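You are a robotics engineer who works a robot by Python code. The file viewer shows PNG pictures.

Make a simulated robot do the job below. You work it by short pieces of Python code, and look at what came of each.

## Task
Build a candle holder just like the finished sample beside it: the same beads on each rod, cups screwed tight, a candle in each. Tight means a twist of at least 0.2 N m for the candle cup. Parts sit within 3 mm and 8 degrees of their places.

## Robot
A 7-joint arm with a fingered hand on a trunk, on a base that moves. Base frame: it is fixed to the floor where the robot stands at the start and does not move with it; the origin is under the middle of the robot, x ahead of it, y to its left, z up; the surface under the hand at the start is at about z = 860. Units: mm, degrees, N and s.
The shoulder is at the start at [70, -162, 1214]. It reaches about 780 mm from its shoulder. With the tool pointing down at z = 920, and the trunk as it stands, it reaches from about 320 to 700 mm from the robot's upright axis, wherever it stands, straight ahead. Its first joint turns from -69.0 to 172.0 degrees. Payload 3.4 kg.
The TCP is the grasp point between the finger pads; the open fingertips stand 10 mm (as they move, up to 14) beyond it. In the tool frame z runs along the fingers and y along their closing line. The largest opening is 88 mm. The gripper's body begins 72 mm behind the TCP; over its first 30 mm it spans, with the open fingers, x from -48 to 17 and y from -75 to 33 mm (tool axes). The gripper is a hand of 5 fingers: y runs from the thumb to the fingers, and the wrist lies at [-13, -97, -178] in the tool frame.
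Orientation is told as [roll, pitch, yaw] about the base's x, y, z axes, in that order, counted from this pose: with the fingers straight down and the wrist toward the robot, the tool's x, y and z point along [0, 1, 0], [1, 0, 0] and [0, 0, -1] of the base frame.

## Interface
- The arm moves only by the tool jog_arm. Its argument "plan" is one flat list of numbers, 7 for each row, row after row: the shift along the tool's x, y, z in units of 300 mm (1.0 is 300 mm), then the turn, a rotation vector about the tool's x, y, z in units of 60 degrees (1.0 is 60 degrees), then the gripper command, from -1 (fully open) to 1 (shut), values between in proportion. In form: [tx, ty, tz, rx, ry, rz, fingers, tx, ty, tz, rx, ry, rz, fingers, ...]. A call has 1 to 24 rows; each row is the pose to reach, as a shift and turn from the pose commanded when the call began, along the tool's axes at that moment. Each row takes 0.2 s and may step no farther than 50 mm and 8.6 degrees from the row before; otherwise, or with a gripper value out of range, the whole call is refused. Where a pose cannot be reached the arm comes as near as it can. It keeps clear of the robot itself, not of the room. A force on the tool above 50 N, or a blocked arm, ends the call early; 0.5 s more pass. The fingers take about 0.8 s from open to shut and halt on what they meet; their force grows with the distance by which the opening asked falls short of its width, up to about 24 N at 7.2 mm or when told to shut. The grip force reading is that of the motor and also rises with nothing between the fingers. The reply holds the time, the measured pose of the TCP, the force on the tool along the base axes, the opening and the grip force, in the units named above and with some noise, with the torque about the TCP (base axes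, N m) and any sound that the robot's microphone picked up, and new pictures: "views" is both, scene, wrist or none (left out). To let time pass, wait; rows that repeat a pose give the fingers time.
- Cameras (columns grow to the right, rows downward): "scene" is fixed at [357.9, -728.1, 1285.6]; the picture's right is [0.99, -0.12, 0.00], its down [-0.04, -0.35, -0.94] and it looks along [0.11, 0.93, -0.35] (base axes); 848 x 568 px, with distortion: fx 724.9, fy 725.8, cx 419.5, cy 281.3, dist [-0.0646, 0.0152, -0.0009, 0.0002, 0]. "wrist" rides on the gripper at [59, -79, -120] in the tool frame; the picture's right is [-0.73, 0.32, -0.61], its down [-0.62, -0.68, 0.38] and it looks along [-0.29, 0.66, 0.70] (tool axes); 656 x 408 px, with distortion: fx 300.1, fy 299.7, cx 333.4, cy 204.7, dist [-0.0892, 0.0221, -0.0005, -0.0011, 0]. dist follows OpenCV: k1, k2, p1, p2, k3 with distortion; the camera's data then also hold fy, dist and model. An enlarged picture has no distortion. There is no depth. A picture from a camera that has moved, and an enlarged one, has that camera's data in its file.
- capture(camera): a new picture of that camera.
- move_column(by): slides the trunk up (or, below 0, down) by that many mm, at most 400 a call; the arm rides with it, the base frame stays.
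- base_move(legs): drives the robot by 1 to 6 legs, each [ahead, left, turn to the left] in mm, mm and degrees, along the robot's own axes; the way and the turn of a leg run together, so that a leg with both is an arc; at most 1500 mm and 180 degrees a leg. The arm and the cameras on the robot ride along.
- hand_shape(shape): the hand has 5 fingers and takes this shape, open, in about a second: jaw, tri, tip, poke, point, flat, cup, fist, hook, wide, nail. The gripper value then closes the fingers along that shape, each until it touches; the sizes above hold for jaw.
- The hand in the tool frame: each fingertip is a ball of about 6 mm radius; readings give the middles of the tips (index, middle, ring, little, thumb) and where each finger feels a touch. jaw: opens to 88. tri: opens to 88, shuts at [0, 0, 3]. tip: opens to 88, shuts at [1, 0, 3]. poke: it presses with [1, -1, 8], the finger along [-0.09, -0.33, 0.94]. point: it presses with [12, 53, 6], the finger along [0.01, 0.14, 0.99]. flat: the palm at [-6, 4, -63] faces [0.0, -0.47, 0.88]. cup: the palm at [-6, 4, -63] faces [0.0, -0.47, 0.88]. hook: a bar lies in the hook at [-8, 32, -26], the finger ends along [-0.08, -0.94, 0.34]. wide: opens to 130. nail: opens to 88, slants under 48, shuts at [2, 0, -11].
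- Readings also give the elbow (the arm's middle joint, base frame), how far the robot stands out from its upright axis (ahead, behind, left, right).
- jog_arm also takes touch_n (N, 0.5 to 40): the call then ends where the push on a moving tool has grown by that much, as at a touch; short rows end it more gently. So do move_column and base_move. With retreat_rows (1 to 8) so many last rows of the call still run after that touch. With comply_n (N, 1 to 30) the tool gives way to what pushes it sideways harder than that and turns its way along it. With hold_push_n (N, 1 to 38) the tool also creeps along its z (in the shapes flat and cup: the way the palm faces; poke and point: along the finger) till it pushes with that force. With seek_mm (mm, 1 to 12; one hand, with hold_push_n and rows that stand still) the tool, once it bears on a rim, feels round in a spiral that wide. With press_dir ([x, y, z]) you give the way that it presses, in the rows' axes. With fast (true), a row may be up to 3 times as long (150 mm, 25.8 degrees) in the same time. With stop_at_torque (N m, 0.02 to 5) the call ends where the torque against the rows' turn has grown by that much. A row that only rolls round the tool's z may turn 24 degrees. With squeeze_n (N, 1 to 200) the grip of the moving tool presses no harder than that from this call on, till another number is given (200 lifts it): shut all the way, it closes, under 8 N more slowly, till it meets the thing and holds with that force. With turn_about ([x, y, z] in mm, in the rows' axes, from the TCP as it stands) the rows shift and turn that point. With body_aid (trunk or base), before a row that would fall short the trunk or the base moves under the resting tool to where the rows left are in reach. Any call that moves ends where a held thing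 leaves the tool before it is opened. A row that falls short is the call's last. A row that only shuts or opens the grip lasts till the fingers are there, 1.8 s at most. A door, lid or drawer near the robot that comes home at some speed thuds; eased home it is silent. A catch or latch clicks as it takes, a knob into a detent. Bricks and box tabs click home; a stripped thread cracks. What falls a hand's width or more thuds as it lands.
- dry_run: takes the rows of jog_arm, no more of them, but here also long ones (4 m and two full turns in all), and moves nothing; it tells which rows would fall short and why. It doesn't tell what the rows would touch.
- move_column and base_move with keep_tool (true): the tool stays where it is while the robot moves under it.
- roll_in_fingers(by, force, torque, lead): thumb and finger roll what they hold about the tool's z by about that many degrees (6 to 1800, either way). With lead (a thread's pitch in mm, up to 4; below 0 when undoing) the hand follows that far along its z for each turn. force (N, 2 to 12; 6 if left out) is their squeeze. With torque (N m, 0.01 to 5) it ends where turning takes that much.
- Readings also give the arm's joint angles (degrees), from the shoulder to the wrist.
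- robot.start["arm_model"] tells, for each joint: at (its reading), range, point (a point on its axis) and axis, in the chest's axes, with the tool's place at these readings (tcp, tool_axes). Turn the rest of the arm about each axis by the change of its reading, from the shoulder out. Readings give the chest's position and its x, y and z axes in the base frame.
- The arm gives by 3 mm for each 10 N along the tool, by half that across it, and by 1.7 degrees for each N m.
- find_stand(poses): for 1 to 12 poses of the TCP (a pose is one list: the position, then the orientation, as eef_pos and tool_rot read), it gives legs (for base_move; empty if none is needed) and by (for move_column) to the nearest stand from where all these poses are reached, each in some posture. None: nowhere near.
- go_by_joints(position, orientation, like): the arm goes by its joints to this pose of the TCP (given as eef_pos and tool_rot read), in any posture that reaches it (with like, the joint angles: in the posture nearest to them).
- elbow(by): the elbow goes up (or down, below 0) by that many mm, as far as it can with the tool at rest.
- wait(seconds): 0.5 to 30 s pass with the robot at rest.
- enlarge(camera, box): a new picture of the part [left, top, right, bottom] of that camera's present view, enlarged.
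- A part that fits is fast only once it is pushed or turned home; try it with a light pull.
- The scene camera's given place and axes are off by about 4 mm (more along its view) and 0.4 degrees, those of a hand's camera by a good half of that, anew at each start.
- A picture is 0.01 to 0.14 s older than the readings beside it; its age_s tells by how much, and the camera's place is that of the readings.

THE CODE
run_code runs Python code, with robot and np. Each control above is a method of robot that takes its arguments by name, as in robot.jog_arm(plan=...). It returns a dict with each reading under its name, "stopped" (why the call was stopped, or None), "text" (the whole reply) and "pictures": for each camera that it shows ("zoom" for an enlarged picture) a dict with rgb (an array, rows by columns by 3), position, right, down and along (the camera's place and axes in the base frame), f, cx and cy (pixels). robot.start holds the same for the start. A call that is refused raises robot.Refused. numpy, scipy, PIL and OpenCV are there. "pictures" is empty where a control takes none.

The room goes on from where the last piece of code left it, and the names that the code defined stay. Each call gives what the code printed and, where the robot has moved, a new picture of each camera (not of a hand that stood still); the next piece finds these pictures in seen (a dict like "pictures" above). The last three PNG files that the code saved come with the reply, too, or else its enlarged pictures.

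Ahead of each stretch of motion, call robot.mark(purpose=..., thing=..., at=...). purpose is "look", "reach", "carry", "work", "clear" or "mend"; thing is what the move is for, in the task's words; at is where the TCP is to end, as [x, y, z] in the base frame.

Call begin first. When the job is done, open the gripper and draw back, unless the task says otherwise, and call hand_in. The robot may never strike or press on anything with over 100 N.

Request:
begin()

```text
The code runs in /workdir/runs/start0.
time: 0.0
eef_pos: [307.3, 132.7, 1137.9]
tool_rot: [0.1, 0.0, 0.1]
wrist_force: [0.3, -0.2, 0.1]
ft_torque: [-0.02, 0.0, 0.0]
finger_gap: 88.0
grip_force: 0.0
shape: jaw
fingertips: [[4.8, 48.8, 1.7], [-9.9, 50.4, 3.1], [-23.1, 49.8, 0.0], [-36.2, 47.6, -15.9], [0.0, -50.3, 1.5]]
joint angles: [134.6, -5.4, -95.5, 121.5, -86.8, 80.8, -53.7]
elbow: [289.3, -104.1, 1425.1]
trunk travel left (down, up): [-700.0, 240.0]
robot x, y, heading: [2.1, -1.9, 0.2]
stands out: [371.0, 261.0, 261.0, 261.0]
chest position: [0.3, -1.2, 1213.8]
chest axes: [[1.0, 0.0, -0.0004], [0.0, 1.0, 0.0004], [0.0004, -0.0004, 1.0]]
at 0 s; pictures: scene, wrist
```

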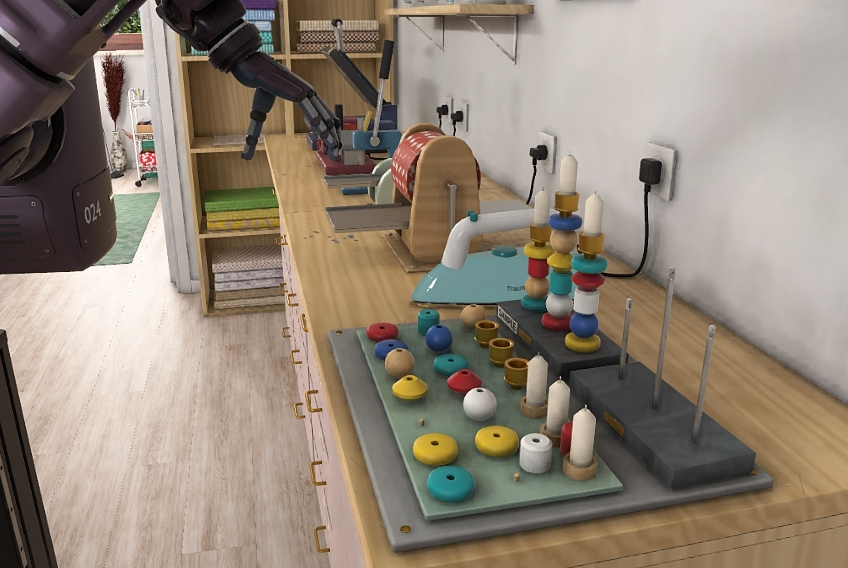

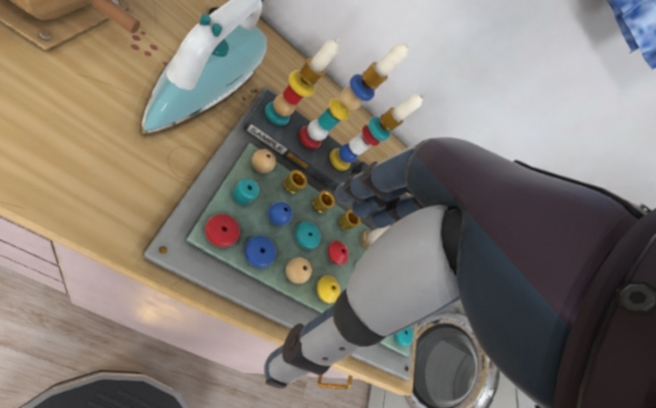

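```python
from PIL import Image
print({k:(v if k not in('pictures',) else None) for k,v in robot.start.items()})
for c,p in robot.start['pictures'].items():
    print(c,{k:v for k,v in p.items() if k!='rgb'})
z1=robot.enlarge(camera='scene',box=[480,140,660,380])
z2=robot.enlarge(camera='scene',box=[350,290,620,520])
z3=robot.enlarge(camera='scene',box=[560,250,790,500])
for i,z in enumerate([z1,z2,z3]):
    p=z['pictures']['zoom']; print(p['rgb'].shape,{k:v for k,v in p.items() if k!='rgb'})
```

```text
{'stopped': None, 'text': 'time: 0.0\neef_pos: [307.3, 132.7, 1137.9]\ntool_rot: [0.1, 0.0, 0.1]\nwrist_force: [0.3, -0.2, 0.1]\nft_torque: [-0.02, 0.0, 0.0]\nfinger_gap: 88.0\ngrip_force: 0.0\nshape: jaw\nfingertips: [[4.8, 48.8, 1.7], [-9.9, 50.4, 3.1], [-23.1, 49.8, 0.0], [-36.2, 47.6, -15.9], [0.0, -50.3, 1.5]]\njoint angles: [134.6, -5.4, -95.5, 121.5, -86.8, 80.8, -53.7]\nelbow: [289.3, -104.1, 1425.1]\ntrunk travel left (down, up): [-700.0, 240.0]\nrobot x, y, heading: [2.1, -1.9, 0.2]\nstands out: [371.0, 261.0, 261.0, 261.0]\nchest position: [0.3, -1.2, 1213.8]\nchest axes: [[1.0, 0.0, -0.0004], [0.0, 1.0, 0.0004], [0.0004, -0.0004, 1.0]]', 'time': 0.0, 'eef_pos': [307.3, 132.7, 1137.9], 'tool_rot': [0.1, 0.0, 0.1], 'wrist_force': [0.3, -0.2, 0.1], 'ft_torque': [-0.02, 0.0, 0.0], 'finger_gap': 88.0, 'grip_force': 0.0, 'shape': 'jaw', 'fingertips': [[4.8, 48.8, 1.7], [-9.9, 50.4, 3.1], [-23.1, 49.8, 0.0], [-36.2, 47.6, -15.9], [0.0, -50.3, 1.5]], 'joint angles': [134.6, -5.4, -95.5, 121.5, -86.8, 80.8, -53.7], 'elbow': [289.3, -104.1, 1425.1], 'trunk travel left (down, up)': [-700.0, 240.0], 'robot x, y, heading': [2.1, -1.9, 0.2], 'stands out': [371.0, 261.0, 261.0, 261.0], 'chest position': [0.3, -1.2, 1213.8], 'chest axes': [[1.0, 0.0, -0.0004], [0.0, 1.0, 0.0004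], [0.0004, -0.0004, 1.0]], 'pictures': None, 'arm_model': {'at': [134.57, -5.42, -95.49, 121.46, -86.76, 80.79, -53.74], 'range': [[-66.0, 170.0], [-23.0, 147.0], [-147.0, 147.0], [2.0, 144.0], [-164.0, 164.0], [-81.0, 81.0], [-172.0, 172.0]], 'point': [[69.5, -94.6, 0.1], [69.5, -161.2, 0.1], [135.2, -152.4, 64.9], [288.5, -103.6, 212.2], [274.9, -20.1, 187.1], [209.2, 121.2, 102.0], [242.4, 121.2, 58.1]], 'axis': [[0.0, -1.0, 0.0004], [0.7021, -0.0003, -0.7121], [0.7089, 0.0948, 0.6989], [-0.7053, 0.0956, 0.7024], [-0.3698, 0.7958, -0.4796], [-0.6438, -0.5916, -0.4853], [0.6021, -0.0002, -0.7984]], 'slides': [False, False, False, False, False, False, False], 'tcp': [306.2, 133.7, -75.8], 'tool_axes': [[0.0, 1.0, -0.0002], [1.0, 0.0, 0.0004], [0.0004, -0.0002, -1.0]]}}
scene {'position': array([ 357.9, -728.1, 1285.6]), 'right': array([ 0.9934, -0.115 ,  0.    ]), 'down': array([-0.04  , -0.3451, -0.9377]), 'along': array([ 0.1079,  0.9315, -0.3474]), 'f': 724.9, 'cx': 419.5, 'cy': 281.3, 'fy': 725.8, 'dist': array([-0.0646,  0.0152, -0.0009,  0.0002,  0.    ]), 'model': 'radial', 'age_s': 0.092}
wrist {'position': array([ 227.8,  191.8, 1259.2]), 'right': array([ 0.3233, -0.7252,  0.6078]), 'down': array([-0.6814, -0.6241, -0.3822]), 'along': array([ 0.6566, -0.2907, -0.696 ]), 'f': 300.1, 'cx': 333.4, 'cy': 204.7, 'fy': 299.7, 'dist': array([-0.0892,  0.0221, -0.0005, -0.0011,  0.    ]), 'model': 'radial', 'age_s': 0.036}
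(572, 848, 3) {'position': array([ 357.9, -728.1, 1285.6]), 'right': array([ 0.9934, -0.115 ,  0.    ]), 'down': array([-0.04  , -0.3451, -0.9377]), 'along': array([ 0.1079,  0.9315, -0.3474]), 'f': 1714.5, 'cx': 65.3, 'cy': 336.4, 'age_s': 0.092}
(572, 848, 3) {'position': array([ 357.9, -728.1, 1285.6]), 'right': array([ 0.9934, -0.115 ,  0.    ]), 'down': array([-0.04  , -0.3451, -0.9377]), 'along': array([ 0.1079,  0.9315, -0.3474]), 'f': 1780.5, 'cx': 260.7, 'cy': -21.5, 'age_s': 0.092}
(572, 848, 3) {'position': array([ 357.9, -728.1, 1285.6]), 'right': array([ 0.9934, -0.115 ,  0.    ]), 'down': array([-0.04  , -0.3451, -0.9377]), 'along': array([ 0.1079,  0.9315, -0.3474]), 'f': 1624.2, 'cx': -152.0, 'cy': 70.7, 'age_s': 0.092}
at 0 s; pictures: 002_zoom.png, 003_zoom.png, 004_zoom.png
```

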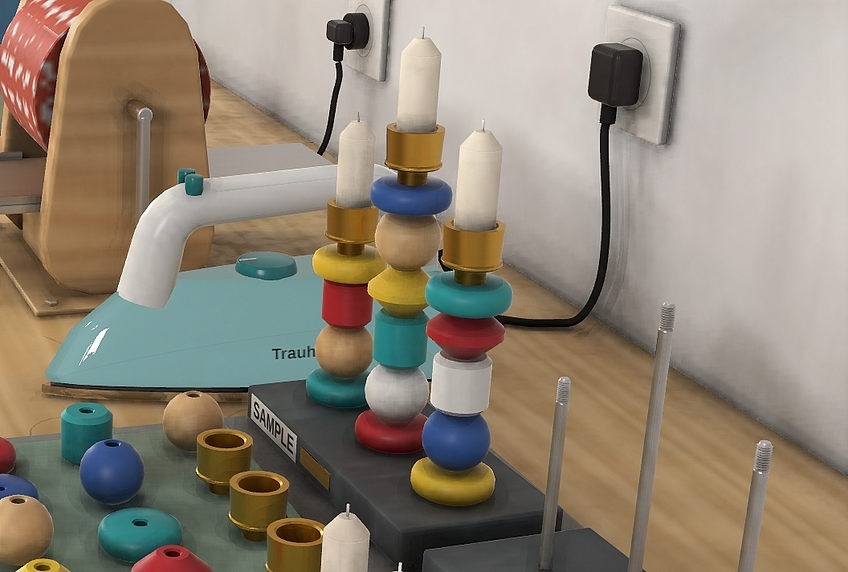

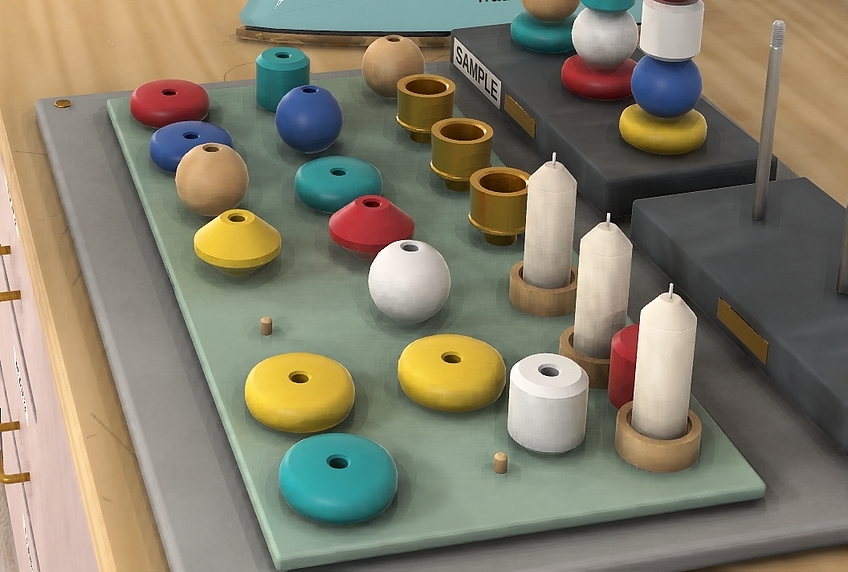

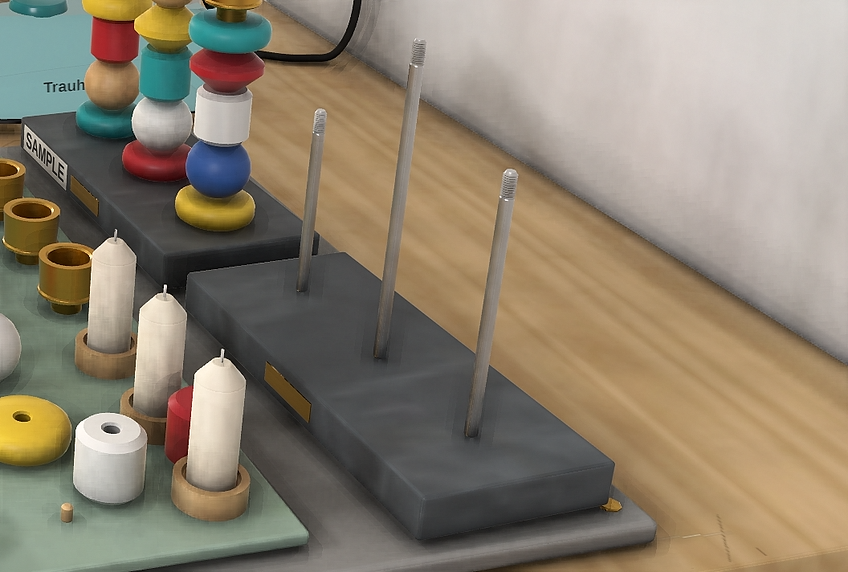

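```python
import pickle, cv2, os
Z={}
def zoom(name,cam,box,save=True):
    z=robot.enlarge(camera=cam,box=box)['pictures']['zoom']
    Z[name]=z
    if save: Image.fromarray(z['rgb']).save(name+'.png')
    print(name,z['rgb'].shape,z['f'],z['cx'],z['cy'])
    return z
zoom('s_a','scene',[355,295,495,390]);zoom('s_b','scene',[380,360,540,460]);zoom('s_c','scene',[400,410,610,520])
```

```text
s_a (572, 848, 3) 4354.8 390.9 -82.3
s_b (572, 848, 3) 3819.6 209.3 -394.8
s_c (572, 848, 3) 2894.0 78.5 -453.2
at 0 s; pictures: s_a.png, s_b.png, s_c.png
```

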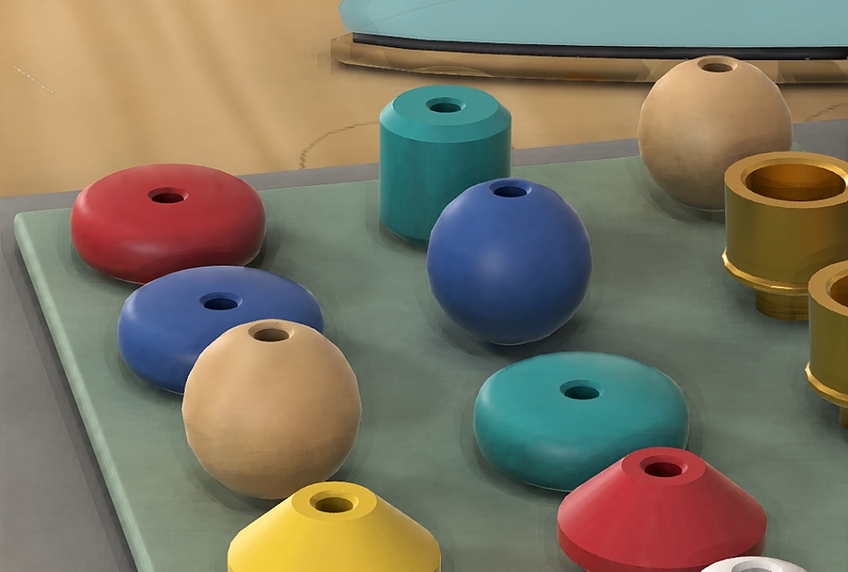

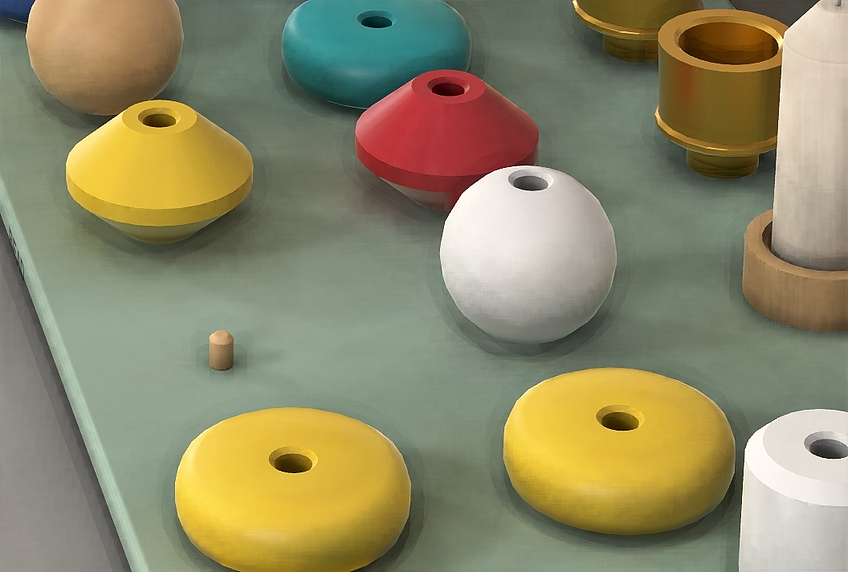

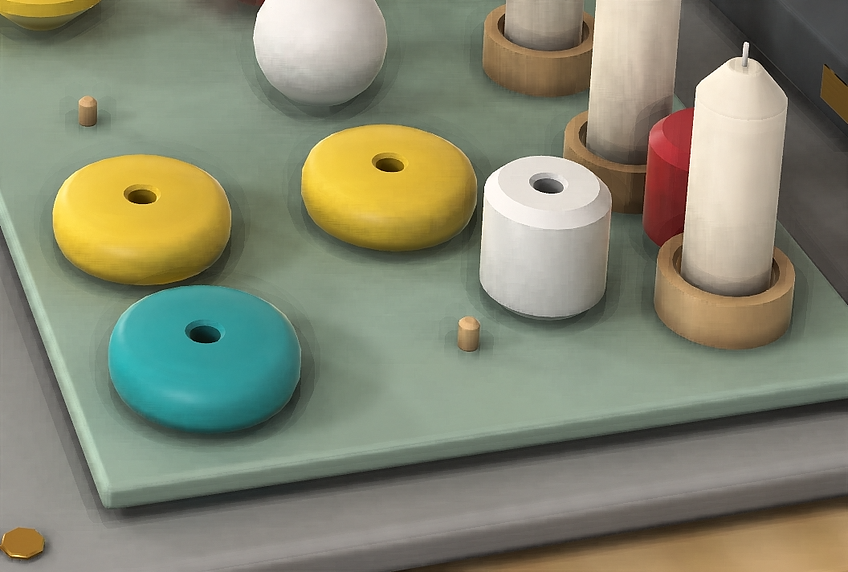

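```python
zoom('s_d','scene',[460,300,600,420]);zoom('s_e','scene',[600,255,740,350]);zoom('s_f','scene',[580,350,780,500])
```

```text
s_d (572, 848, 3) 3431.4 -101.8 -88.5
s_e (572, 848, 3) 4285.5 -1071.5 158.1
s_f (572, 848, 3) 2682.4 -555.6 -255.0
at 0 s; pictures: s_d.png, s_e.png, s_f.png
```

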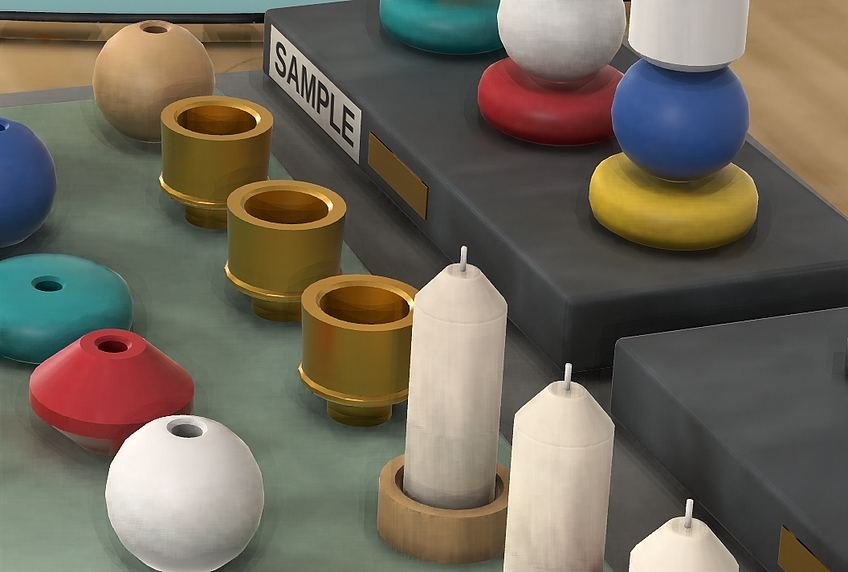

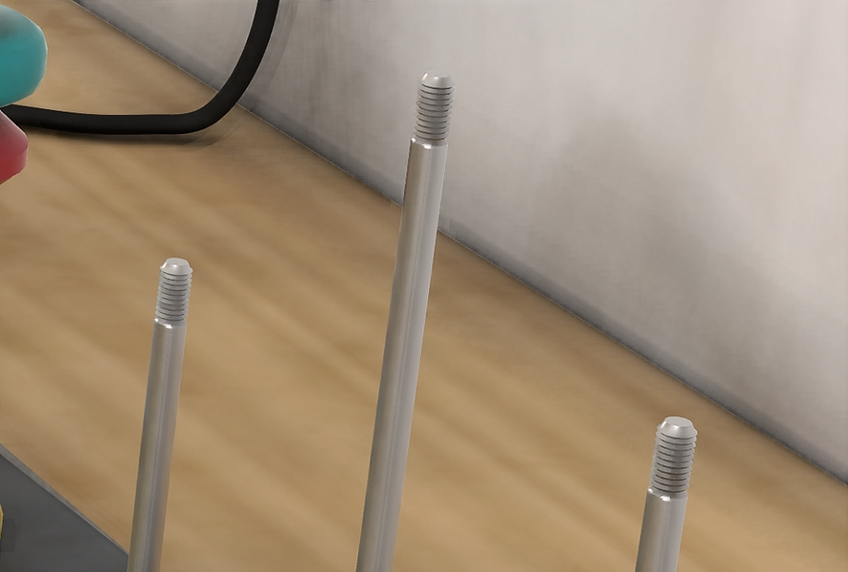

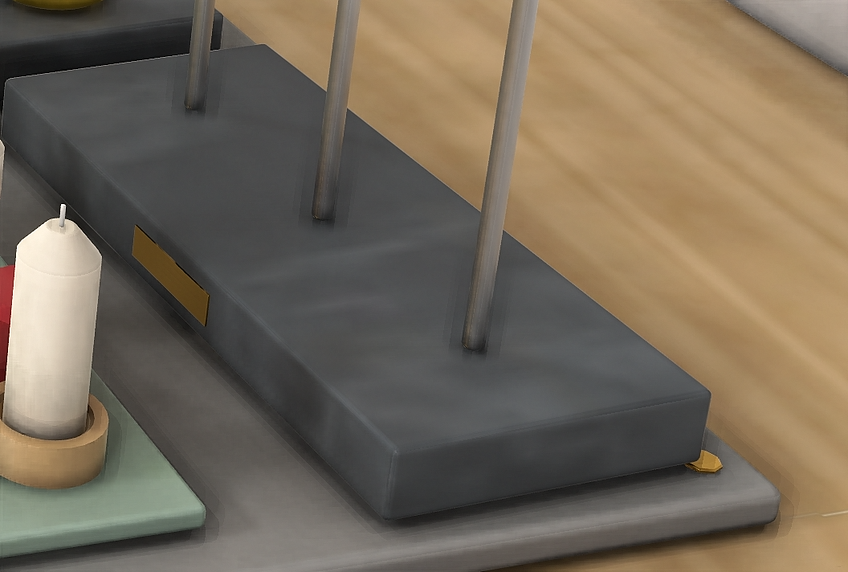

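```python
zoom('s_g','scene',[495,145,635,260]);zoom('s_h','scene',[495,245,635,360]);zoom('w_a','wrist',[190,130,400,320])
```

```text
s_g (572, 848, 3) 3579.2 -298.5 676.9
s_h (572, 848, 3) 3584.4 -299.1 180.0
w_a (412, 656, 3) 630.8 412.0 160.8
at 0 s; pictures: s_g.png, s_h.png, w_a.png
```

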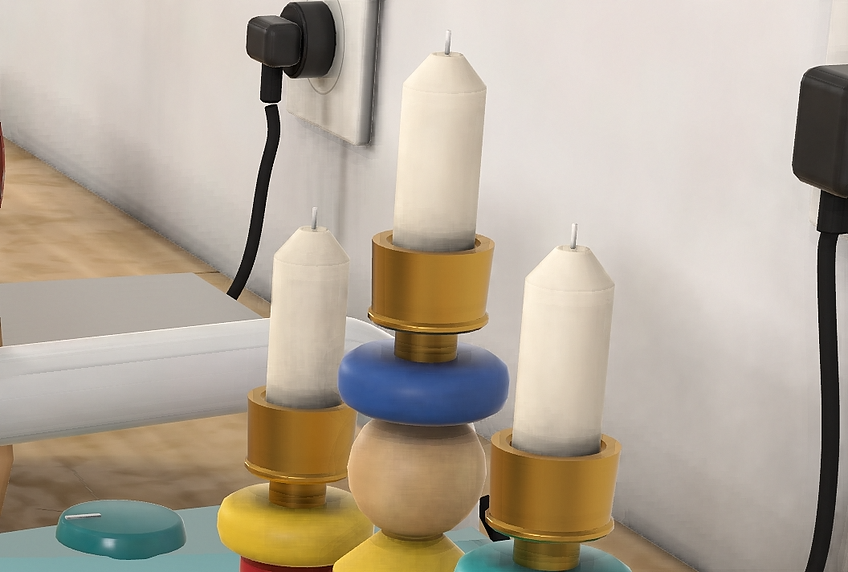

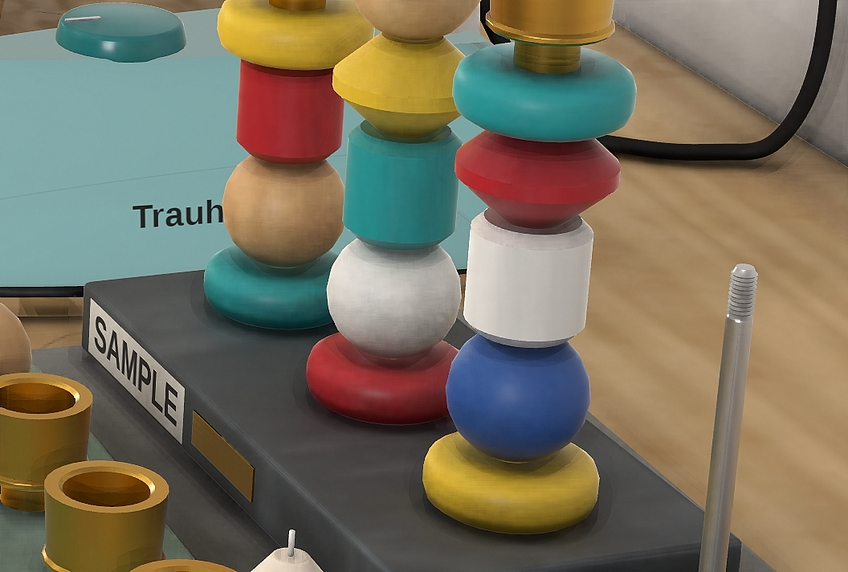

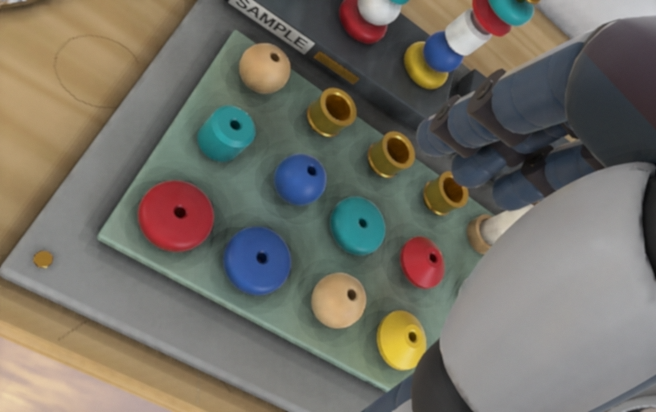

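```python
np.set_printoptions(precision=1,suppress=True,linewidth=160)
def ray(p,u,v):
    if 'dist' in p and p.get('dist') is not None:
        K=np.array([[p['f'],0,p['cx']],[0,p.get('fy',p['f']),p['cy']],[0,0,1]])
        x,y=cv2.undistortPoints(np.array([[[u,v]]],float),K,np.array(p['dist'],float))[0,0]
    else:
        x=(u-p['cx'])/p['f']; y=(v-p['cy'])/p['f']
    d=np.array(p['along'])+x*np.array(p['right'])+y*np.array(p['down'])
    return np.array(p['position'],float),d/np.linalg.norm(d)
def proj(p,X):
    X=np.atleast_2d(X)-p['position']
    x=X@p['right']/(X@p['along']); y=X@p['down']/(X@p['along'])
    if 'dist' in p and p.get('dist') is not None:
        k1,k2,p1,p2,k3=p['dist']; r2=x*x+y*y; s=1+k1*r2+k2*r2*r2+k3*r2**3
        x,y=x*s+2*p1*x*y+p2*(r2+2*x*x), y*s+p1*(r2+2*y*y)+2*p2*x*y
    return np.squeeze(np.c_[p['cx']+p['f']*x,p['cy']+p.get('fy',p['f'])*y])
def tri(rays):
    A=np.zeros((3,3));b=np.zeros(3)
    for o,d in rays:
        M=np.eye(3)-np.outer(d,d);A+=M;b+=M@o
    X=np.linalg.solve(A,b)
    return X,[np.linalg.norm(np.cross(X-o,d)) for o,d in rays]
def onz(p,u,v,z):
    o,d=ray(p,u,v);return o+d*(z-o[2])/d[2]
obs={'red_disc':(('s_a',168,196),('w_a',180,212)),'blue_disc':(('s_a',220,302),('w_a',262,258)),'wood1':(('s_a',270,332),('w_a',351,295)),
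'teal_cyl':(('s_a',445,105),('w_a',235,125)),'blue_ball':(('s_a',511,190),('w_a',312,171)),'teal_disc1':(('s_a',580,391),('w_a',362,223)),
'wood2':(('s_a',717,66),('w_a',274,57)),'yel_bic':(('s_a',335,503),('w_a',412,337)),'red_bic':(('s_a',662,467),('w_a',433,257)),
'cup1':(('s_d',217,117),('w_a',338,104)),'cup2':(('s_d',287,203),('w_a',398,149)),'cup3':(('s_d',365,301),('w_a',452,187)),
'traycorner':(('s_a',15,213),('w_a',98,238))}
for k,o in obs.items():
    X,e=tri([ray(Z[n],u,v) for n,u,v in o]);print(k,X,np.array(e))
```

```text
red_disc [412.7 162.6 890.3] [2.1 2.1]
blue_disc [419.7 104.  891.3] [2. 2.]
wood1 [425.1  45.2 912.2] [1.8 1.8]
teal_cyl [476.4 169.9 906.9] [2.8 2.8]
blue_ball [483.  110.9 911.7] [2.8 2.8]
teal_disc1 [489.1  53.6 892.2] [2.7 2.7]
wood2 [540.4 178.1 910.9] [3.6 3.6]
yel_bic [431.7 -13.3 904.8] [1.7 1.7]
red_bic [495.5  -5.3 905.4] [3.1 3.1]
cup1 [547.4 120.3 908.4] [4.4 4.4]
cup2 [553.1  61.1 909.1] [3.5 3.5]
cup3 [559.8   4.2 909.2] [3.8 3.8]
traycorner [378.2 189.4 875.2] [1. 1.]
at 0 s; pictures: none, as the robot has not moved
```

```python
def size(n,u1,u2,X):
    p=Z[n];return abs(u2-u1)/p['f']*((X-p['position'])@p['along'])
zt=876
for k,(n,u,v,z) in {'red_disc':('s_a',168,196,891),'blue_disc':('s_a',220,302,891),'teal_disc1':('s_a',580,391,891),'yel_disc1':('s_b',293,461,891),'yel_disc2':('s_b',620,419,891),'teal_disc2':('s_c',203,332,891),
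  'white_cyl':('s_c',546,184,906),'white_ball':('s_b',531,180,911),'peg1':('s_b',221,366,876),'peg2':('s_c',468,347,876),
  'tray_fl':('s_c',110,494,876),'tray_fr':('s_f',205,508,876),'tray_bl':('s_a',15,213,876)}.items():
    print(k,onz(Z[n],u,v,z))
print('disc d',size('s_a',70,266,np.array([412,162,883])),size('s_b',176,411,onz(Z['s_b'],293,461,891)-[0,0,7]))
print('ball d',size('s_a',182,361,np.array([425,45,894])),size('s_a',427,592,np.array([483,111,894])))
print('cyl d',size('s_a',380,512,np.array([476,170,900])))
print('bic d',size('s_b',66,253,np.array([432,-13,890])))
print('cup d',size('s_d',226,347,np.array([553,61,909])))
def vline(n,bot,top,zb):
    B=onz(Z[n[0]],*bot,zb);o,d=ray(Z[n[1]],*top)
    t=((B-o)[:2]@d[:2])/(d[:2]@d[:2]);return B,o+t*d
for zb in (890,900):
  for k,b,t in (('A',(196,107),(176,262)),('B',(323,217),(437,76)),('C',(475,347),(677,422))):
    print(k,*vline(('s_f','s_e'),b,t,zb))
print('base corners',[onz(Z['s_f'],u,v,895) for u,v in((5,79),(265,44),(709,392),(396,452))])
print(vline(('s_f','s_f'),(390,520),(396,452),870))
print('candle3',vline(('s_c','s_c'),(723,305),(745,62),876))
print('candle1',vline(('s_d','s_d'),(447,527),(463,268),876))
```

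```text
red_disc [410.7 158.6 891. ]
blue_disc [417.9 102.6 891. ]
teal_disc1 [486.7  52.6 891. ]
yel_disc1 [ 443.3 -125.3  891. ]
yel_disc2 [ 506.6 -118.3  891. ]
teal_disc2 [ 449.6 -182.   891. ]
white_cyl [ 535.8 -154.5  906. ]
white_ball [500.2 -61.1 911. ]
peg1 [436.9 -66.8 876. ]
peg2 [ 513.6 -174.1  876. ]
tray_fl [ 424.  -216.5  876. ]
tray_fr [ 610.1 -194.   876. ]
tray_bl [377.3 186.8 876. ]
disc d 43.87490605309085 43.69810722455541
ball d 35.49026357582437 35.28099882887848
cyl d 29.804591843483053
bic d 39.73150166509582
cup d 31.275392661887278
A [675.8 -16.4 890. ] [675.  -16.  989.3]
B [687.  -84.9 890. ] [ 686.5  -84.6 1049.4]
C [ 698.7 -153.8  890. ] [ 697.9 -153.3 1015.9]
A [667.8 -34.3 900. ] [666.9 -34.  996.8]
B [ 678.7 -101.2  900. ] [ 678.2 -100.9 1055.4]
C [ 690.1 -168.3  900. ] [ 689.3 -167.8 1022.7]
base corners [array([619.2,  -0.6, 895. ]), array([710. ,  13.3, 895. ]), array([ 743.7, -187.4,  895. ]), array([ 653.4, -202.7,  895. ])]
(array([ 658. , -196.3,  870. ]), array([ 657.3, -195.8,  889.9]))
candle3 (array([ 578. , -164.9,  876. ]), array([ 577.9, -164.9,  942.2]))
candle1 (array([564.1, -51.9, 876. ]), array([564. , -51.9, 942.5]))
at 0 s; pictures: none, as the robot has not moved
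```

```python
zoom('h_jaw','scene',[150,0,400,175])
print('wall',onz(Z['s_e'],75,0,860),onz(Z['s_e'],848,485,860))
S0=robot.start['pictures']['scene'];W0=robot.start['pictures']['wrist']
print('table edge',onz(S0,368,560,860),onz(S0,285,230,860))
print('red cyl',onz(Z['s_c'],712,133,904),'white',onz(Z['s_c'],546,184,904))
print('sample',onz(Z['s_h'],511,485,897),onz(Z['s_h'],388,378,897),onz(Z['s_h'],278,285,897))
zoom('s_red','scene',[530,380,620,480])
```

```text
h_jaw (572, 848, 3) 2309.7 892.0 910.2
wall [868.3 514.7 860. ] [916.5 139.2 860. ]
table edge [ 370.5 -246.   860. ] [245.7 752.2 860. ]
red cyl [ 583.2 -134.1  904. ] white [ 536.7 -151.5  904. ]
sample [657.2  68.9 897. ] [646.2 138.7 897. ] [634.3 207.8 897. ]
s_red (572, 848, 3) 4076.0 -457.0 -556.2
at 0 s; pictures: h_jaw.png, s_red.png
```

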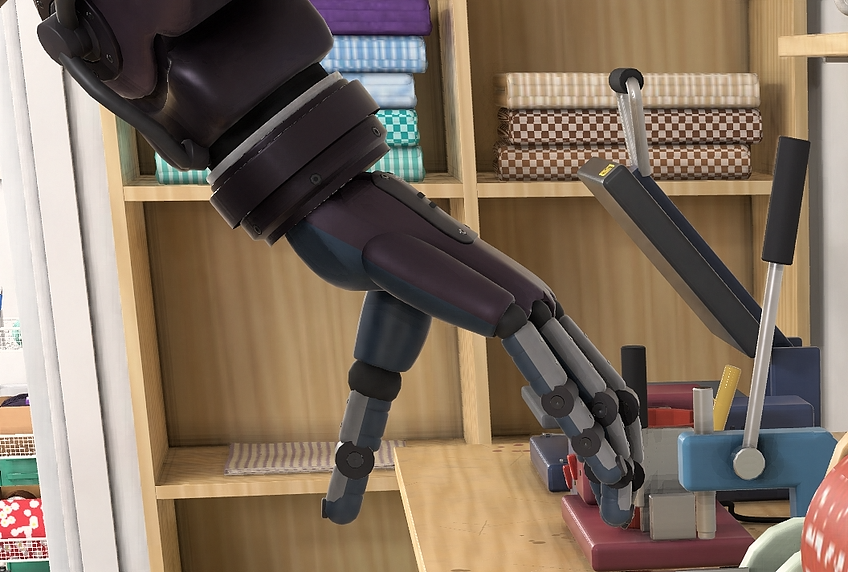

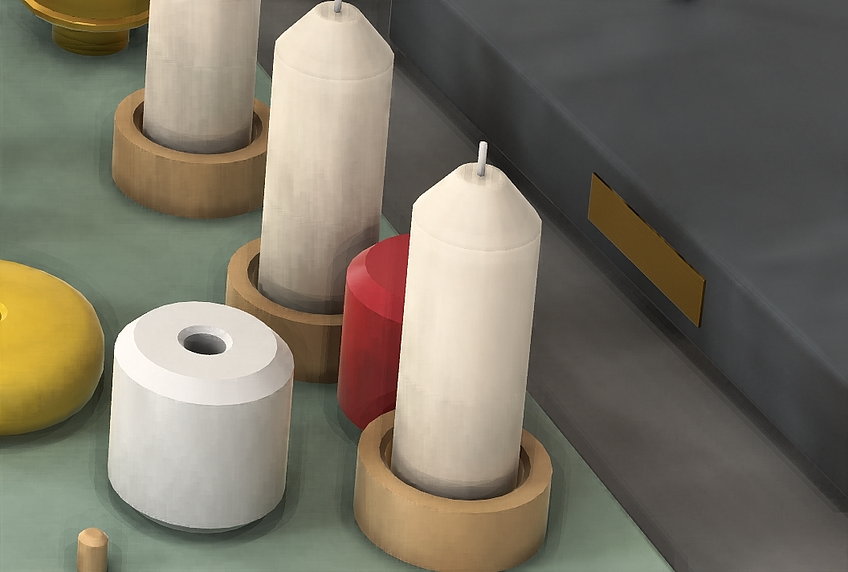

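```python
robot.mark(purpose='reach',thing='first bead',at=[307,133,1138])
r=robot.hand_shape(shape='tip');print(r['text'])
zoom('h_tip','scene',[150,0,400,175])
zoom('w_tip','wrist',[0,0,656,408])
```

```text
time: 0.9
eef_pos: [307.3, 132.7, 1137.9]
tool_rot: [0.1, 0.0, 0.1]
wrist_force: [-0.5, -1.1, 0.8]
ft_torque: [-0.02, -0.02, 0.02]
finger_gap: 88.1
grip_force: 0.1
shape: tip
fingertips: [[0.7, 49.4, 2.0], [-6.7, -3.4, -35.2], [-21.5, -7.0, -42.0], [-31.3, -6.8, -46.8], [0.0, -50.3, 1.5]]
joint angles: [134.6, -5.4, -95.5, 121.5, -86.8, 80.8, -53.7]
elbow: [289.3, -104.1, 1425.1]
trunk travel left (down, up): [-700.0, 240.0]
robot x, y, heading: [2.1, -1.9, 0.2]
stands out: [364.0, 261.0, 261.0, 261.0]
chest position: [0.3, -1.2, 1213.8]
chest axes: [[1.0, 0.0, -0.0004], [0.0, 1.0, 0.0004], [0.0004, -0.0004, 1.0]]
h_tip (572, 848, 3) 2309.7 892.0 910.2
w_tip (412, 656, 3) 272.9 331.7 205.9
at 1 s; pictures: scene, wrist, h_tip.png, w_tip.png
```

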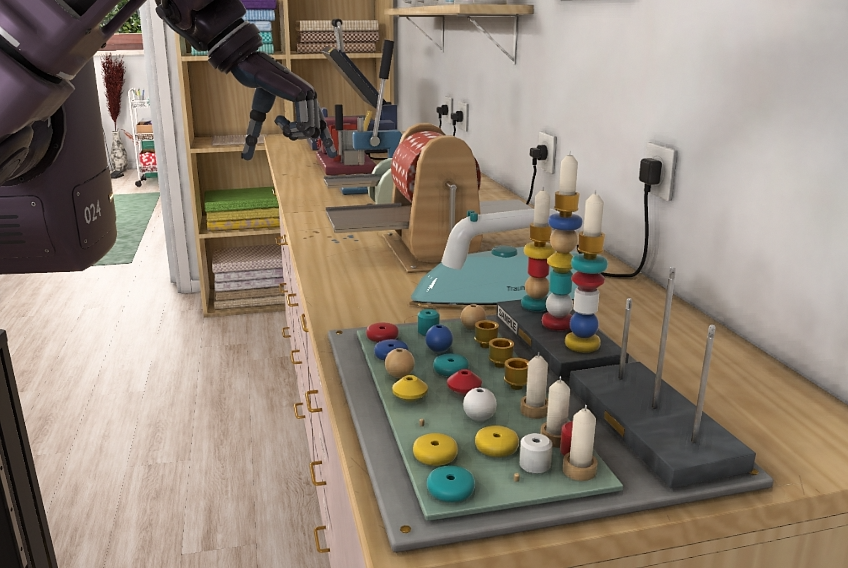

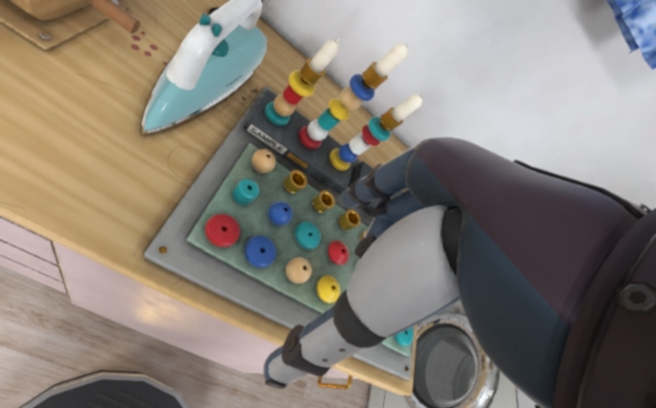

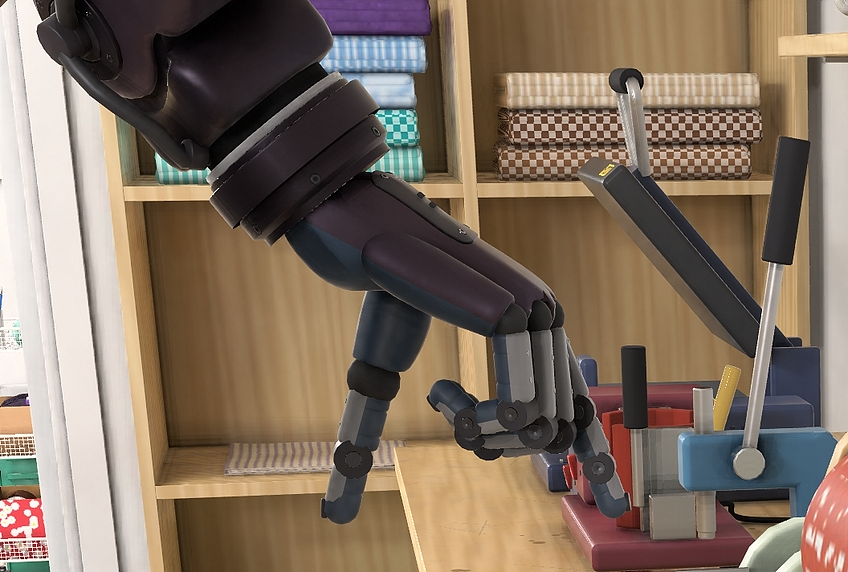

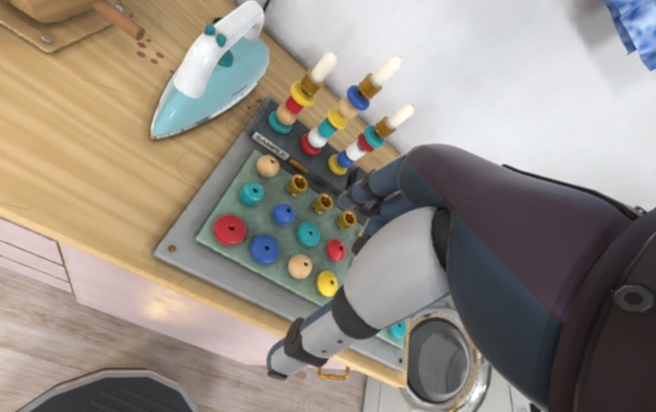

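```python
from scipy.spatial.transform import Rotation as Rot
R0=np.array([[0,1,0],[1,0,0],[0,0,-1]],float).T   # columns: tool axes in base
def Rtool(rpy): return Rot.from_euler('xyz',rpy,degrees=True).as_matrix()@R0
def rpy_of(R): return Rot.from_matrix(R@R0.T).as_euler('xyz',degrees=True)
P=np.array(r['eef_pos']);R=Rtool(r['tool_rot'])
h=Z['h_tip']
for t in r['fingertips']: print(t,proj(h,P+R@np.array(t)))
def back(p,u,v,xt,off=(0,0)):
    o,d=ray(p,u+off[0],v+off[1]);o=R.T@(o-P);d=R.T@d;return o+d*(xt-o[0])/d[0]
zoom('h_tip2','scene',[225,60,365,170])
print(Z['w_tip']['position'],R.T@(Z['w_tip']['position']-P))
```

```text
[0.7, 49.4, 2.0] [620.9 486. ]
[-6.7, -3.4, -35.2] [468.8 388.9]
[-21.5, -7.0, -42.0] [455.  375.2]
[-31.3, -6.8, -46.8] [453.  364.8]
[0.0, -50.3, 1.5] [346.  490.6]
h_tip2 (572, 848, 3) 3706.3 1065.9 1140.8
[ 227.7  191.8 1259.3] [  59.5  -79.5 -121.3]
at 1 s; pictures: h_tip2.png
```

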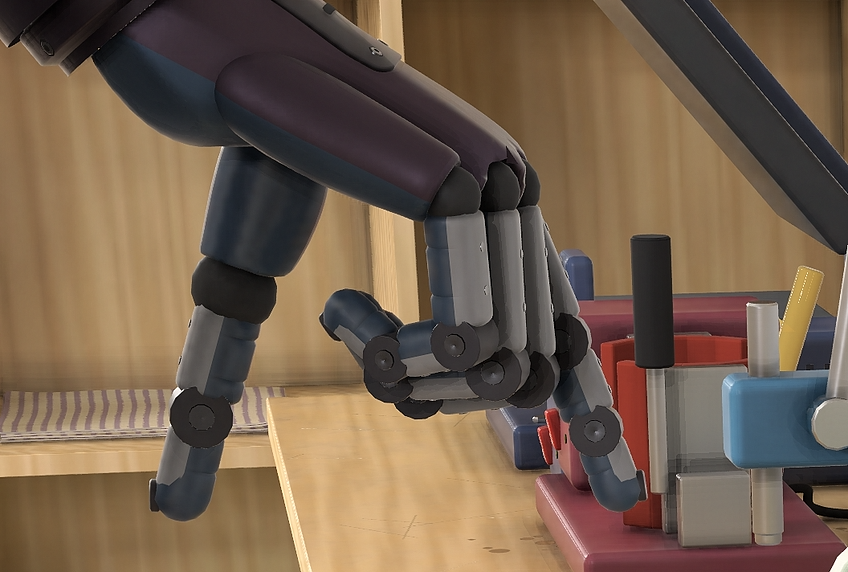

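```python
zoom('w_b','wrist',[195,185,345,305]);zoom('w_c','wrist',[235,140,375,250]);zoom('w_d','wrist',[270,25,440,135])
```

```text
w_b (412, 656, 3) 1001.5 545.5 66.8
w_c (412, 656, 3) 1108.1 434.5 242.0
w_d (412, 656, 3) 1052.2 247.4 657.4
at 1 s; pictures: w_b.png, w_c.png, w_d.png
```

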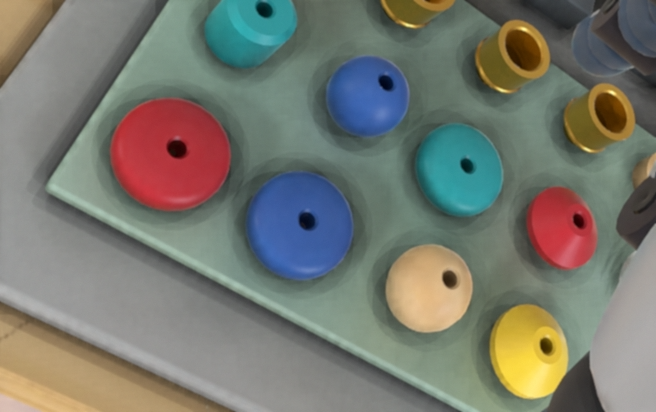

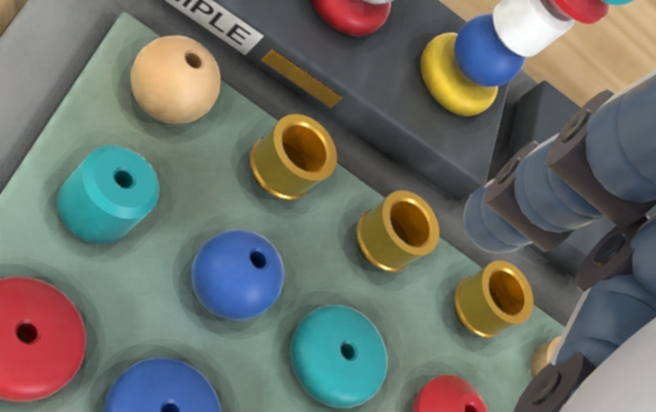

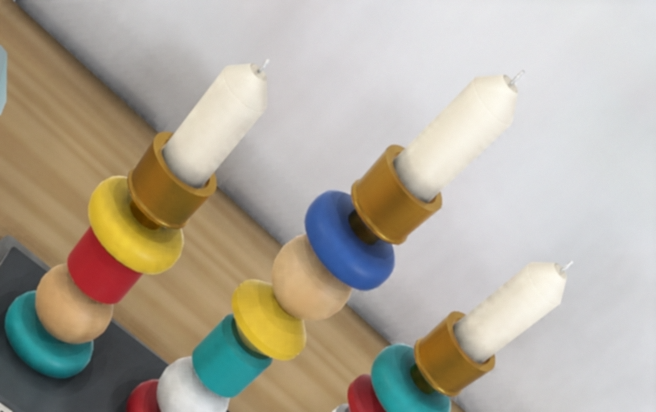

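```python
from scipy.optimize import least_squares
def corr(p,d):
    q=dict(p);A=np.array([p['right'],p['down'],p['along']],float).T
    U,_,Vt=np.linalg.svd(A);A=U@Vt
    A2=A@Rot.from_rotvec(np.radians(d[3:6])).as_matrix()
    q['position']=np.array(p['position'],float)+A@d[:3];q['right'],q['down'],q['along']=A2.T
    return q
def iswrist(p): return np.linalg.norm(np.array(p['position'])-S0['position'])>1
OBS=[] # (pic name,u,v,point,sigma px)
def add(n,sig=1.5,**k):
    for pt,(u,v) in k.items(): OBS.append((n,u,v,pt,sig))
add('s_a',red_disc=(168,195),blue_disc=(220,301),wood1=(270,331),teal_cyl=(445,105),blue_ball=(511,189),teal_disc1=(580,390),wood2=(717,65),yel_bic=(335,502),red_bic=(662,466),tray_bl=(15,213))
add('s_b',yel_bic=(160,118),red_bic=(448,87),teal_disc1=(376,19),white_ball=(531,180),yel_disc1=(293,460),yel_disc2=(620,418))
add('s_c',yel_disc1=(142,194),yel_disc2=(389,162),teal_disc2=(204,332),white_cyl=(546,183),tray_fl=(109,494))
add('s_d',cup1=(217,117),cup2=(287,203),cup3=(365,301),wood2=(155,27),red_bic=(113,345),white_ball=(187,428))
add('s_g',swA=(315,207),swB=(448,30),swC=(575,224))
add('s_e',rodA=(176,262),rodB=(437,76),rodC=(677,422))
add('s_f',rodA0=(196,107),rodB0=(323,217),rodC0=(475,347),tray_fr=(205,508))
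add('w_b',1.0,red_disc=(177,147),blue_disc=(307.5,219),wood1=(450.5,278),teal_cyl=(265,9),blue_ball=(386,81),teal_disc1=(468,164.5),yel_bic=(547.5,345),red_bic=(579,219),cup2=(525,49),cup3=(611,112),tray_bl=(46,189))
add('w_c',1.0,wood2=(193.5,59),teal_cyl=(124,178),blue_ball=(258.5,258.5),teal_disc1=(349,350),red_disc=(28,331),cup1=(305,147),cup2=(412,221),cup3=(508,292))
add('w_d',1.0,swA=(268,60),swB=(524,71),swC=(572,262))
KN=[('h_tip2',183,493,P+R@np.array([0,-50.3,1.5]),4),('h_tip2',618,487,P+R@np.array([0.7,49.4,2.0]),4)]
EQ=[['red_disc','blue_disc','teal_disc1','yel_disc1','yel_disc2','teal_disc2'],['wood1','wood2','blue_ball','white_ball'],['teal_cyl','white_cyl'],['yel_bic','red_bic'],['cup1','cup2','cup3'],['tray_bl','tray_fl','tray_fr'],['rodA0','rodB0','rodC0']]
VERT=[('rodA','rodA0'),('rodB','rodB0'),('rodC','rodC0')]
DZ=[('rodA0','tray_bl',14,3)]
PRI={}
PT={};DS=np.zeros(6);DW=np.zeros(6)
def cam(n):
    p=Z[n] if isinstance(n,str) else n
    return corr(p,DW if iswrist(p) else DS)
def BA(verbose=True,posesig=(0.25,0.04)):
    global DS,DW
    names=sorted({o[3] for o in OBS})
    for k in names:
        if k not in PT:
            rs=[ray(cam(o[0]),o[1],o[2]) for o in OBS if o[3]==k]
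            if max(np.linalg.norm(a[0]-rs[0][0]) for a in rs)>50: PT[k]=tri(rs)[0]
            else: PT[k]=rs[0][0]+rs[0][1]*(895-rs[0][0][2])/rs[0][1][2]
    ix={k:i for i,k in enumerate(names)}
    pics=sorted({o[0] for o in OBS}|{o[0] for o in KN})
    def res(x,detail=False):
        ds,dw=x[:6],x[6:12];X=x[12:].reshape(-1,3)
        C={n:corr(Z[n],dw if iswrist(Z[n]) else ds) for n in pics}
        out=[(proj(C[n],X[ix[k]])-[u,v])/s for n,u,v,k,s in OBS]
        out+=[(proj(C[n],Xk)-[u,v])/s for n,u,v,Xk,s in KN]
        if detail: return out
        out+=[ds/np.array([3,3,5,.35,.35,.35]),dw/np.array([1.7,1.7,2.5,.22,.22,.22])]
        for g in EQ:
            zz=np.array([X[ix[k]][2] for k in g if k in ix]);out.append((zz-zz.mean())/0.15)
        for a,b in VERT: out.append((X[ix[a]]-X[ix[b]])[:2]/0.3)
        for a,b,d,s in DZ: out.append([(X[ix[a]][2]-X[ix[b]][2]-d)/s])
        for k,(Xp,s) in PRI.items(): out.append((X[ix[k]]-Xp)/s)
        return np.concatenate(out)
    x0=np.r_[DS,DW,np.concatenate([PT[k] for k in names])]
    s=least_squares(res,x0,loss='soft_l1',f_scale=2)
    DS,DW=s.x[:6],s.x[6:12];cov=np.linalg.inv(s.jac.T@s.jac);sd=np.sqrt(np.diag(cov))
    for k in names: PT[k]=s.x[12+3*ix[k]:15+3*ix[k]]
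    if verbose:
        with np.printoptions(precision=2): print('DS',DS,sd[:6],'\nDW',DW,sd[6:12],'cost',s.cost)
        for k in names: print(k,PT[k],sd[12+3*ix[k]:15+3*ix[k]])
        for o,e in zip(OBS+KN,res(s.x,True)):
            if np.abs(e).max()>1.8: print('res',o[0],o[3],e*o[4])
BA()
```

```text
DS [ 3.41  0.02 -3.12  0.36 -0.06  0.05] [2.65 1.84 4.67 0.12 0.17 0.12] 
DW [-0.96  0.09  7.4  -0.15 -0.    0.21] [1.67 1.42 1.38 0.18 0.18 0.16] cost 14.102319876185728
blue_ball [483.3 111.8 915.9] [1.3 2.3 1.7]
blue_disc [420.6 105.3 896.1] [1.1 2.2 1.8]
cup1 [546.4 118.7 912.1] [1.6 2.4 1.8]
cup2 [553.2  61.  912.1] [1.7 2.3 1.7]
cup3 [559.3   3.6 912. ] [1.7 2.3 1.8]
red_bic [496.1  -3.2 907.7] [1.4 2.2 1.7]
red_disc [413.4 162.2 896.1] [1.  2.3 1.8]
rodA [677.6 -17.  994.7] [3.5 6.2 2.6]
rodA0 [677.7 -17.1 895.6] [3.5 6.2 3.5]
rodB [ 688.9  -86.4 1054.6] [3.6 5.7 2.1]
rodB0 [688.9 -86.4 895.6] [3.7 5.7 3.6]
rodC [ 700.  -155.7 1020.9] [3.8 5.3 2.4]
rodC0 [ 700.1 -155.8  895.6] [3.8 5.3 3.6]
swA [ 637.9  208.  1072.7] [2.1 2.5 1.1]
swB [ 649.2  139.  1132.8] [2.1 2.3 1. ]
swC [ 660.6   70.1 1098.4] [2.2 2.3 1.1]
teal_cyl [476.5 169.  912. ] [1.3 2.4 1.7]
teal_disc1 [489.7  54.6 896.1] [1.3 2.2 1.8]
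teal_disc2 [ 452.2 -183.5  896.1] [1.4 2.4 1.8]
tray_bl [379.  188.6 881.6] [1.  2.4 1.9]
tray_fl [ 426.1 -218.7  881.6] [1.4 2.5 1.9]
tray_fr [ 611.9 -196.2  881.6] [2.3 2.7 1.9]
white_ball [502.7 -61.2 915.9] [1.4 2.2 1.7]
white_cyl [ 537.8 -156.9  912. ] [1.8 2.5 1.7]
wood1 [426.1  47.3 915.9] [1.1 2.1 1.7]
wood2 [539.9 176.3 915.9] [1.6 2.5 1.7]
yel_bic [433.  -10.6 907.8] [1.1 2.2 1.7]
yel_disc1 [ 445.8 -125.9  896.1] [1.3 2.3 1.8]
yel_disc2 [ 509.  -118.8  896.1] [1.5 2.3 1.8]
at 1 s; pictures: none, as the robot has not moved
```

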